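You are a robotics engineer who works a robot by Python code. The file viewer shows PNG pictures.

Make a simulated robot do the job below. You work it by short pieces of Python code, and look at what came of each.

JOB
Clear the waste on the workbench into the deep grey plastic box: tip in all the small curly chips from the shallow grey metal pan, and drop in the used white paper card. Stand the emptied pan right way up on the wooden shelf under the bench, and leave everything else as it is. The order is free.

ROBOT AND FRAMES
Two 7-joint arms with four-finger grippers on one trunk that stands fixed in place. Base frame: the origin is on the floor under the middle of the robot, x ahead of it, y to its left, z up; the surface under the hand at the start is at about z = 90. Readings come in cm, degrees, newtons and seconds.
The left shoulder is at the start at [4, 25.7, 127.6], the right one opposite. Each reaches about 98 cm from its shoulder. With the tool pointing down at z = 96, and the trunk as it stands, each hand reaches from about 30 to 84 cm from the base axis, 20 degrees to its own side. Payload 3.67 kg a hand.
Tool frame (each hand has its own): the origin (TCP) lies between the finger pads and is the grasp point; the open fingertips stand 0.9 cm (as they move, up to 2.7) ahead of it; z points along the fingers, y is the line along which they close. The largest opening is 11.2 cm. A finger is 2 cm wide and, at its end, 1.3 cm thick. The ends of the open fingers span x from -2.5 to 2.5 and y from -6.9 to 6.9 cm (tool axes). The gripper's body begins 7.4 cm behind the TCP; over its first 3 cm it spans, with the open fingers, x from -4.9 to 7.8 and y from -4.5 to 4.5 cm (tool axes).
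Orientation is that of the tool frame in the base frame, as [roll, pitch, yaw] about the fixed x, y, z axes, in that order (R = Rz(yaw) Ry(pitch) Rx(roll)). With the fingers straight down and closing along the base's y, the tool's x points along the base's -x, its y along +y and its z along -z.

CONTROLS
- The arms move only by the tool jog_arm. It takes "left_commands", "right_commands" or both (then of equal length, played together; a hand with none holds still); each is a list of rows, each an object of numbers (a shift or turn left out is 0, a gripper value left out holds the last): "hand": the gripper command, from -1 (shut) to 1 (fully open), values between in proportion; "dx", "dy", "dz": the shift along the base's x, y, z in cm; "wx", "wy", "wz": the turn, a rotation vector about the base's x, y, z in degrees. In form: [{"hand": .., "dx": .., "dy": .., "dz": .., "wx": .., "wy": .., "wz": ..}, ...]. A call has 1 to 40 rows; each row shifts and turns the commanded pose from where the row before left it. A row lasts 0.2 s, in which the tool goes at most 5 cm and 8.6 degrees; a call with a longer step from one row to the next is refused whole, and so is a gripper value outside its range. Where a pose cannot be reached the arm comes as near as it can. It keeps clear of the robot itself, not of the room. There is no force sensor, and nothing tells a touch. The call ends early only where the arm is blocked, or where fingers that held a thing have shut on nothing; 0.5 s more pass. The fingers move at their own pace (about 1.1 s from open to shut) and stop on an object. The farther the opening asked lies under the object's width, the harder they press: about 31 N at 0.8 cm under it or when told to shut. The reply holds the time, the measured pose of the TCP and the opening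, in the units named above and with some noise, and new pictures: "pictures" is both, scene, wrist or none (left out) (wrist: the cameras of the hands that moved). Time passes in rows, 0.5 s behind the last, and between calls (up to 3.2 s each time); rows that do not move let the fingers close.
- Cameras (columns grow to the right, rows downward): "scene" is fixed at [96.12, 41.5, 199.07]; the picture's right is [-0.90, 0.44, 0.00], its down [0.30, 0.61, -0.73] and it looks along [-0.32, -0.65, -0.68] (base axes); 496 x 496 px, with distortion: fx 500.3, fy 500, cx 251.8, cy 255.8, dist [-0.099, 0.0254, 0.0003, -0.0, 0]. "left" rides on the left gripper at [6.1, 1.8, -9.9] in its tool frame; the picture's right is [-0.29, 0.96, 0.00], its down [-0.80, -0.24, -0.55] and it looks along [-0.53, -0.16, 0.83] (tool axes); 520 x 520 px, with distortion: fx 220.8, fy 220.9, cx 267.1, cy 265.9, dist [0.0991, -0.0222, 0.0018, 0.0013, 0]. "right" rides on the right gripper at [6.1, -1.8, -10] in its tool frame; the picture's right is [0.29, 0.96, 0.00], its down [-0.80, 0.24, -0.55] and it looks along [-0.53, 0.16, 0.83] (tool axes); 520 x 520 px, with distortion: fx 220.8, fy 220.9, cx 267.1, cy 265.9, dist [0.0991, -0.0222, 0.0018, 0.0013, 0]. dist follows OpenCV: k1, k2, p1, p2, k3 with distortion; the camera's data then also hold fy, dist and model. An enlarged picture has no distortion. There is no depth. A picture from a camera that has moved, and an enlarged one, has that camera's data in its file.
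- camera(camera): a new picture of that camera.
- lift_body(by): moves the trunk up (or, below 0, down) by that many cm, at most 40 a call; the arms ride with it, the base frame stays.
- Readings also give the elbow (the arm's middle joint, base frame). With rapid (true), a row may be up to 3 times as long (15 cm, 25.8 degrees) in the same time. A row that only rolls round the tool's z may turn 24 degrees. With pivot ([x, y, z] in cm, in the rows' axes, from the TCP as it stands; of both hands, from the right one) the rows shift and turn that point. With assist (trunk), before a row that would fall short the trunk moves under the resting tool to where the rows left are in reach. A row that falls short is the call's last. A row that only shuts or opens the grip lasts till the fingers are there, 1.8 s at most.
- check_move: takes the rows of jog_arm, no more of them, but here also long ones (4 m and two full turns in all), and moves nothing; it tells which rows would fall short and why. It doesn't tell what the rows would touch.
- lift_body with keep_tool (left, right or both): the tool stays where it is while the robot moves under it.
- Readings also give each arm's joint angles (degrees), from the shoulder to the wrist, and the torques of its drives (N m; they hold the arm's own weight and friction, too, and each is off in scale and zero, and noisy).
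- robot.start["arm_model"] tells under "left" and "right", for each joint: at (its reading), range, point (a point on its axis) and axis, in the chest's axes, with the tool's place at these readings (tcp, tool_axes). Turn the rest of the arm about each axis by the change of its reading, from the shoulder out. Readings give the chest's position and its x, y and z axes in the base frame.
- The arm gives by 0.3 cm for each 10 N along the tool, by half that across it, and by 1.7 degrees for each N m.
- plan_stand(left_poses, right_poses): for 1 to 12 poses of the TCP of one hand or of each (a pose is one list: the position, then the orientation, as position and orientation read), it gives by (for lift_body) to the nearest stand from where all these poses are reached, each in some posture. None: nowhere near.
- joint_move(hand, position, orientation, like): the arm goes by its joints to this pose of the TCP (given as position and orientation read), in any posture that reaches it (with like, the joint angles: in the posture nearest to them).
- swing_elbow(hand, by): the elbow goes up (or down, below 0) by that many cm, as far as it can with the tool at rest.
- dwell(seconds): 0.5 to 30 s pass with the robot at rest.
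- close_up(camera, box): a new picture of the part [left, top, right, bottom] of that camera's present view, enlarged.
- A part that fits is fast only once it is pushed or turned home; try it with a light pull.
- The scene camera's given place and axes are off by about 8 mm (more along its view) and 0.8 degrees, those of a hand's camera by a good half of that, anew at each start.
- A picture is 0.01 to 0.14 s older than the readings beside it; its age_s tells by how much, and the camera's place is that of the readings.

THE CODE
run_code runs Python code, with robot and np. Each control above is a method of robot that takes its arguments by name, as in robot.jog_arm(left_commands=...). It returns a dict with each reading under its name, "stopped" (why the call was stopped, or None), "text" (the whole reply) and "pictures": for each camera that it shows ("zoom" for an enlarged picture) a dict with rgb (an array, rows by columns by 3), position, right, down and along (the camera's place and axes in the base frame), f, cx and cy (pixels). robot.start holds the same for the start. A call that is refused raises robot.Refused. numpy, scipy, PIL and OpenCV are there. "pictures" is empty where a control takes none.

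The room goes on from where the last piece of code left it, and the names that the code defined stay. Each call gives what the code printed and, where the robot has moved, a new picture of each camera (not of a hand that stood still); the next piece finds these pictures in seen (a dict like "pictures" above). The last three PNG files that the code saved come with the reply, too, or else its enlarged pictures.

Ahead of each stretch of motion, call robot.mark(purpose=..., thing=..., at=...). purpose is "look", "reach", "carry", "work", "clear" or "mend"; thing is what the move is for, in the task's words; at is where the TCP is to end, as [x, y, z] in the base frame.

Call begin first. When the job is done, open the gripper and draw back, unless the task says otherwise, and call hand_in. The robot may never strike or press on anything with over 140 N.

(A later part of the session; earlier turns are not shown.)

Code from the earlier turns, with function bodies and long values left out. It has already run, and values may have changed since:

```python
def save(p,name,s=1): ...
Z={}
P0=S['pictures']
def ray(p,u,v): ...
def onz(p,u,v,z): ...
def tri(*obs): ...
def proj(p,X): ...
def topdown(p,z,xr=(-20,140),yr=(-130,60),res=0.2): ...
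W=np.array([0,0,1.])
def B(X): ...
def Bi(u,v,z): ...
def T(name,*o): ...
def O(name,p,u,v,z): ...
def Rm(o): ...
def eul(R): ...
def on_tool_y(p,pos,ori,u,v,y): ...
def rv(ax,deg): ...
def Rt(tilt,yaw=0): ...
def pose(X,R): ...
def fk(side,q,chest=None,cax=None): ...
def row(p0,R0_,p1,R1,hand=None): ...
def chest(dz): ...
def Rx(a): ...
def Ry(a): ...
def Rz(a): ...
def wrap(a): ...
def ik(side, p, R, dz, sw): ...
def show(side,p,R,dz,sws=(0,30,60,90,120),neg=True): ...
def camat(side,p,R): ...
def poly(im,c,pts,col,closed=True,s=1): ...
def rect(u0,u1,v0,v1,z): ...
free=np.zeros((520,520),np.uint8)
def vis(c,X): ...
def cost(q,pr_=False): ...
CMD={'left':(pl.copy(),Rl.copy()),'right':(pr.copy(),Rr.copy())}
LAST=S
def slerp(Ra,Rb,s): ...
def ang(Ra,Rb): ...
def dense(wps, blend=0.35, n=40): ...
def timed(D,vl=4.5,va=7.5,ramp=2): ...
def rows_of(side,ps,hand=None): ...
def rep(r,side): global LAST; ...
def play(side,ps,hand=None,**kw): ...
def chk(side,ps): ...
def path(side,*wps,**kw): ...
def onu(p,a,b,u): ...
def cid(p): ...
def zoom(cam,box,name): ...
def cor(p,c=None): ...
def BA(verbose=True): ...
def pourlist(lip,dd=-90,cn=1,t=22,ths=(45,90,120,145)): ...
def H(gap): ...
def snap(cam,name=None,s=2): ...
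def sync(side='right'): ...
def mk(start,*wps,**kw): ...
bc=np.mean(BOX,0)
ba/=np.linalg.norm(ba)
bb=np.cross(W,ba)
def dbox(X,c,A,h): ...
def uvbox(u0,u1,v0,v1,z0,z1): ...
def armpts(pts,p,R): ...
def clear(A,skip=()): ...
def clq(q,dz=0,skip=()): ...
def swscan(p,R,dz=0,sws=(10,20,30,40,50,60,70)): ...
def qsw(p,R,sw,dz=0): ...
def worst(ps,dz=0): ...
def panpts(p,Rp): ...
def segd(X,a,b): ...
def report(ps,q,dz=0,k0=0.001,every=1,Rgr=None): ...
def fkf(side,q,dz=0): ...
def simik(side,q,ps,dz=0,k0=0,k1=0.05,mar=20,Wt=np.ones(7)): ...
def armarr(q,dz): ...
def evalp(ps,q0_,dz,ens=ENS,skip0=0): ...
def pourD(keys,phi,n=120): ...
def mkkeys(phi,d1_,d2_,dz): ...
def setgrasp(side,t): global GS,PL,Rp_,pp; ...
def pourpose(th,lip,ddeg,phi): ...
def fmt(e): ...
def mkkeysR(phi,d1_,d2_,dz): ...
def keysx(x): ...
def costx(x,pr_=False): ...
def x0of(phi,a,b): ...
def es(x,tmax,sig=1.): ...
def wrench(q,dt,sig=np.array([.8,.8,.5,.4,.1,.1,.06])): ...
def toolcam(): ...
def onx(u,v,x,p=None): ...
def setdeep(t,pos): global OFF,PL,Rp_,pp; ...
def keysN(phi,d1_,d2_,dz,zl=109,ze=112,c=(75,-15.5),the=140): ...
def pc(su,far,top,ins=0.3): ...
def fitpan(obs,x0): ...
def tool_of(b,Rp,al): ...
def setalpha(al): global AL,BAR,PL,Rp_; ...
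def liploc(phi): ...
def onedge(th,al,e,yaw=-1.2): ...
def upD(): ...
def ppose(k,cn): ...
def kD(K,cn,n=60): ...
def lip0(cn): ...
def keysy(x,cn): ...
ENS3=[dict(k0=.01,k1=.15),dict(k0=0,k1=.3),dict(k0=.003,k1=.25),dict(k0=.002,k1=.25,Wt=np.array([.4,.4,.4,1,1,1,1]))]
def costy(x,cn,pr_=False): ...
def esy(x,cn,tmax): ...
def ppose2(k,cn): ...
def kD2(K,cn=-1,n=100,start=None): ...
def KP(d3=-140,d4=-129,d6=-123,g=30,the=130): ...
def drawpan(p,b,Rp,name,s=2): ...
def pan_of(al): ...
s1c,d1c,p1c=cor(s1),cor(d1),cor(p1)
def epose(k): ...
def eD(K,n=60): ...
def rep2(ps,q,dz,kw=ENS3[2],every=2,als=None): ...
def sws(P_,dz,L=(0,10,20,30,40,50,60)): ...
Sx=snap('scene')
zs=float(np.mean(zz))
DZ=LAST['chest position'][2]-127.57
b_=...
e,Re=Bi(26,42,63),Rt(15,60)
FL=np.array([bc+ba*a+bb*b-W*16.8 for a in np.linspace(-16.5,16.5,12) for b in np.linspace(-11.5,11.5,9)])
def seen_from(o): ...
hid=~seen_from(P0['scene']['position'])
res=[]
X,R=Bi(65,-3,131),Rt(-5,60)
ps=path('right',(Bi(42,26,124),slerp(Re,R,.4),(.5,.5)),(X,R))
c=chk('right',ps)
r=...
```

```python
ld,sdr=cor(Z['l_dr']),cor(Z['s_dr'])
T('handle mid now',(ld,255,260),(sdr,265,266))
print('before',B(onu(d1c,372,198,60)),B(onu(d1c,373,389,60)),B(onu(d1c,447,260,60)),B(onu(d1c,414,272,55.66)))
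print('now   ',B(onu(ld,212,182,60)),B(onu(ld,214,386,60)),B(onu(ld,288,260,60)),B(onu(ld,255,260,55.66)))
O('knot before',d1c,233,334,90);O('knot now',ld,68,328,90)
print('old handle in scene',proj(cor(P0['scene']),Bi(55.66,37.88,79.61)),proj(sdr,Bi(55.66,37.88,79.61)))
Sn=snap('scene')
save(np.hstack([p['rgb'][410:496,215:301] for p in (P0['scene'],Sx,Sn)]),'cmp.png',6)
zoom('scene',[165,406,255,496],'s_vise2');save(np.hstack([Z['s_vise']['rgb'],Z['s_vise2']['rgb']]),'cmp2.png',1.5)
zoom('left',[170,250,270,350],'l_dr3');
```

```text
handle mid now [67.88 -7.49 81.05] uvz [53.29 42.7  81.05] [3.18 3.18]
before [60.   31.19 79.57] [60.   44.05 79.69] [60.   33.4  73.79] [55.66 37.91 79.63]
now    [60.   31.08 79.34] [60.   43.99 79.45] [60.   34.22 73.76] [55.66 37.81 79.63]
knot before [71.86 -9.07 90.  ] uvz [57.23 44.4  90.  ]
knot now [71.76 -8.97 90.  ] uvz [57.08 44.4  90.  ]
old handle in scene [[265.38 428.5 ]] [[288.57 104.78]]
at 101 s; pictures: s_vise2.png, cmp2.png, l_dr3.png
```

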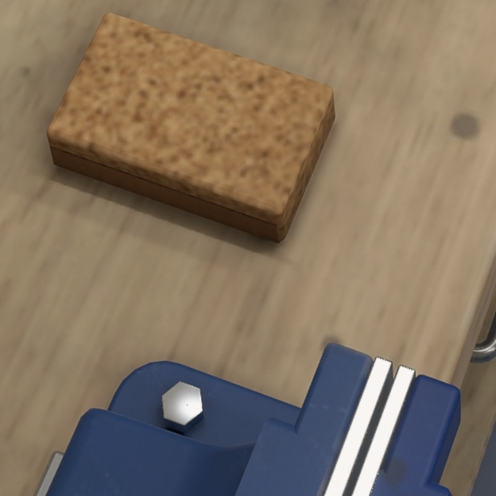

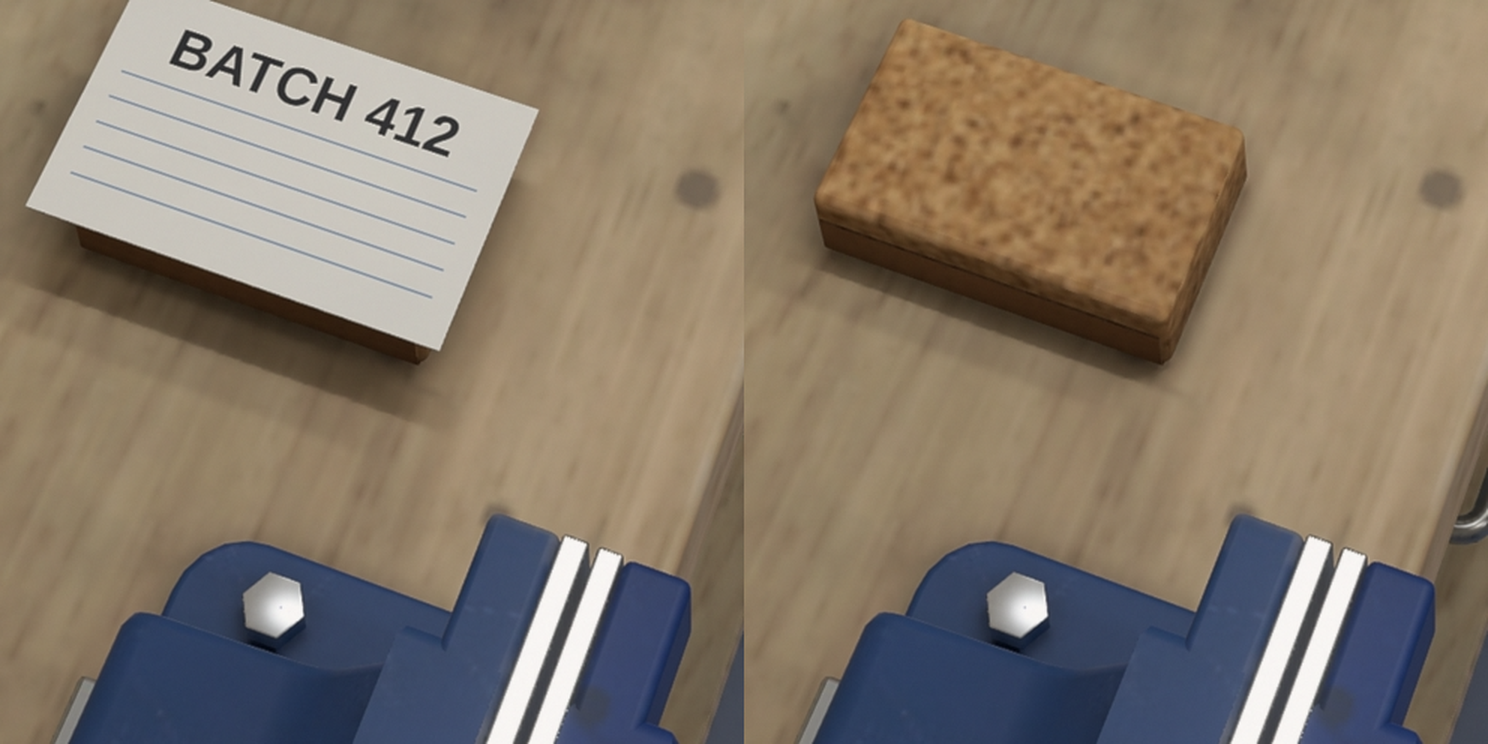

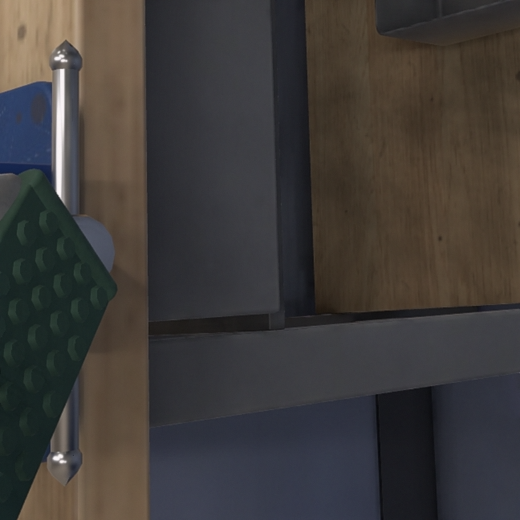

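```python
O('handle at pan-handle height',sdr,265,266,zs+6.65);print('pan bar',B(b_))
zoom('left',[215,165,315,265],'l_fin');
```

```text
handle at pan-handle height [ 60.1  -25.7   30.92] uvz [60.67 24.32 30.92]
pan bar [61.03 24.37 31.04]
at 101 s; pictures: l_fin.png
```

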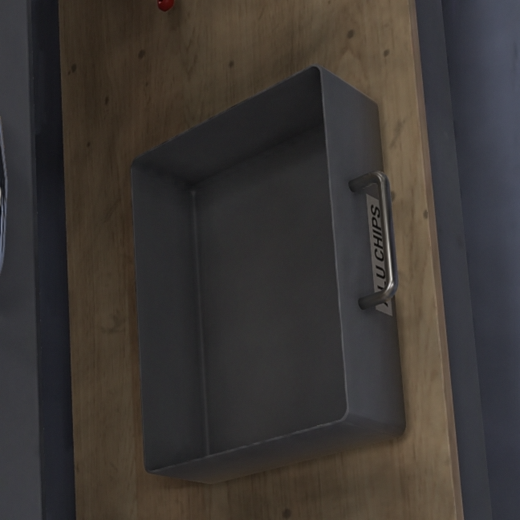

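Request:
hand_in()

```text
Handed in.
```

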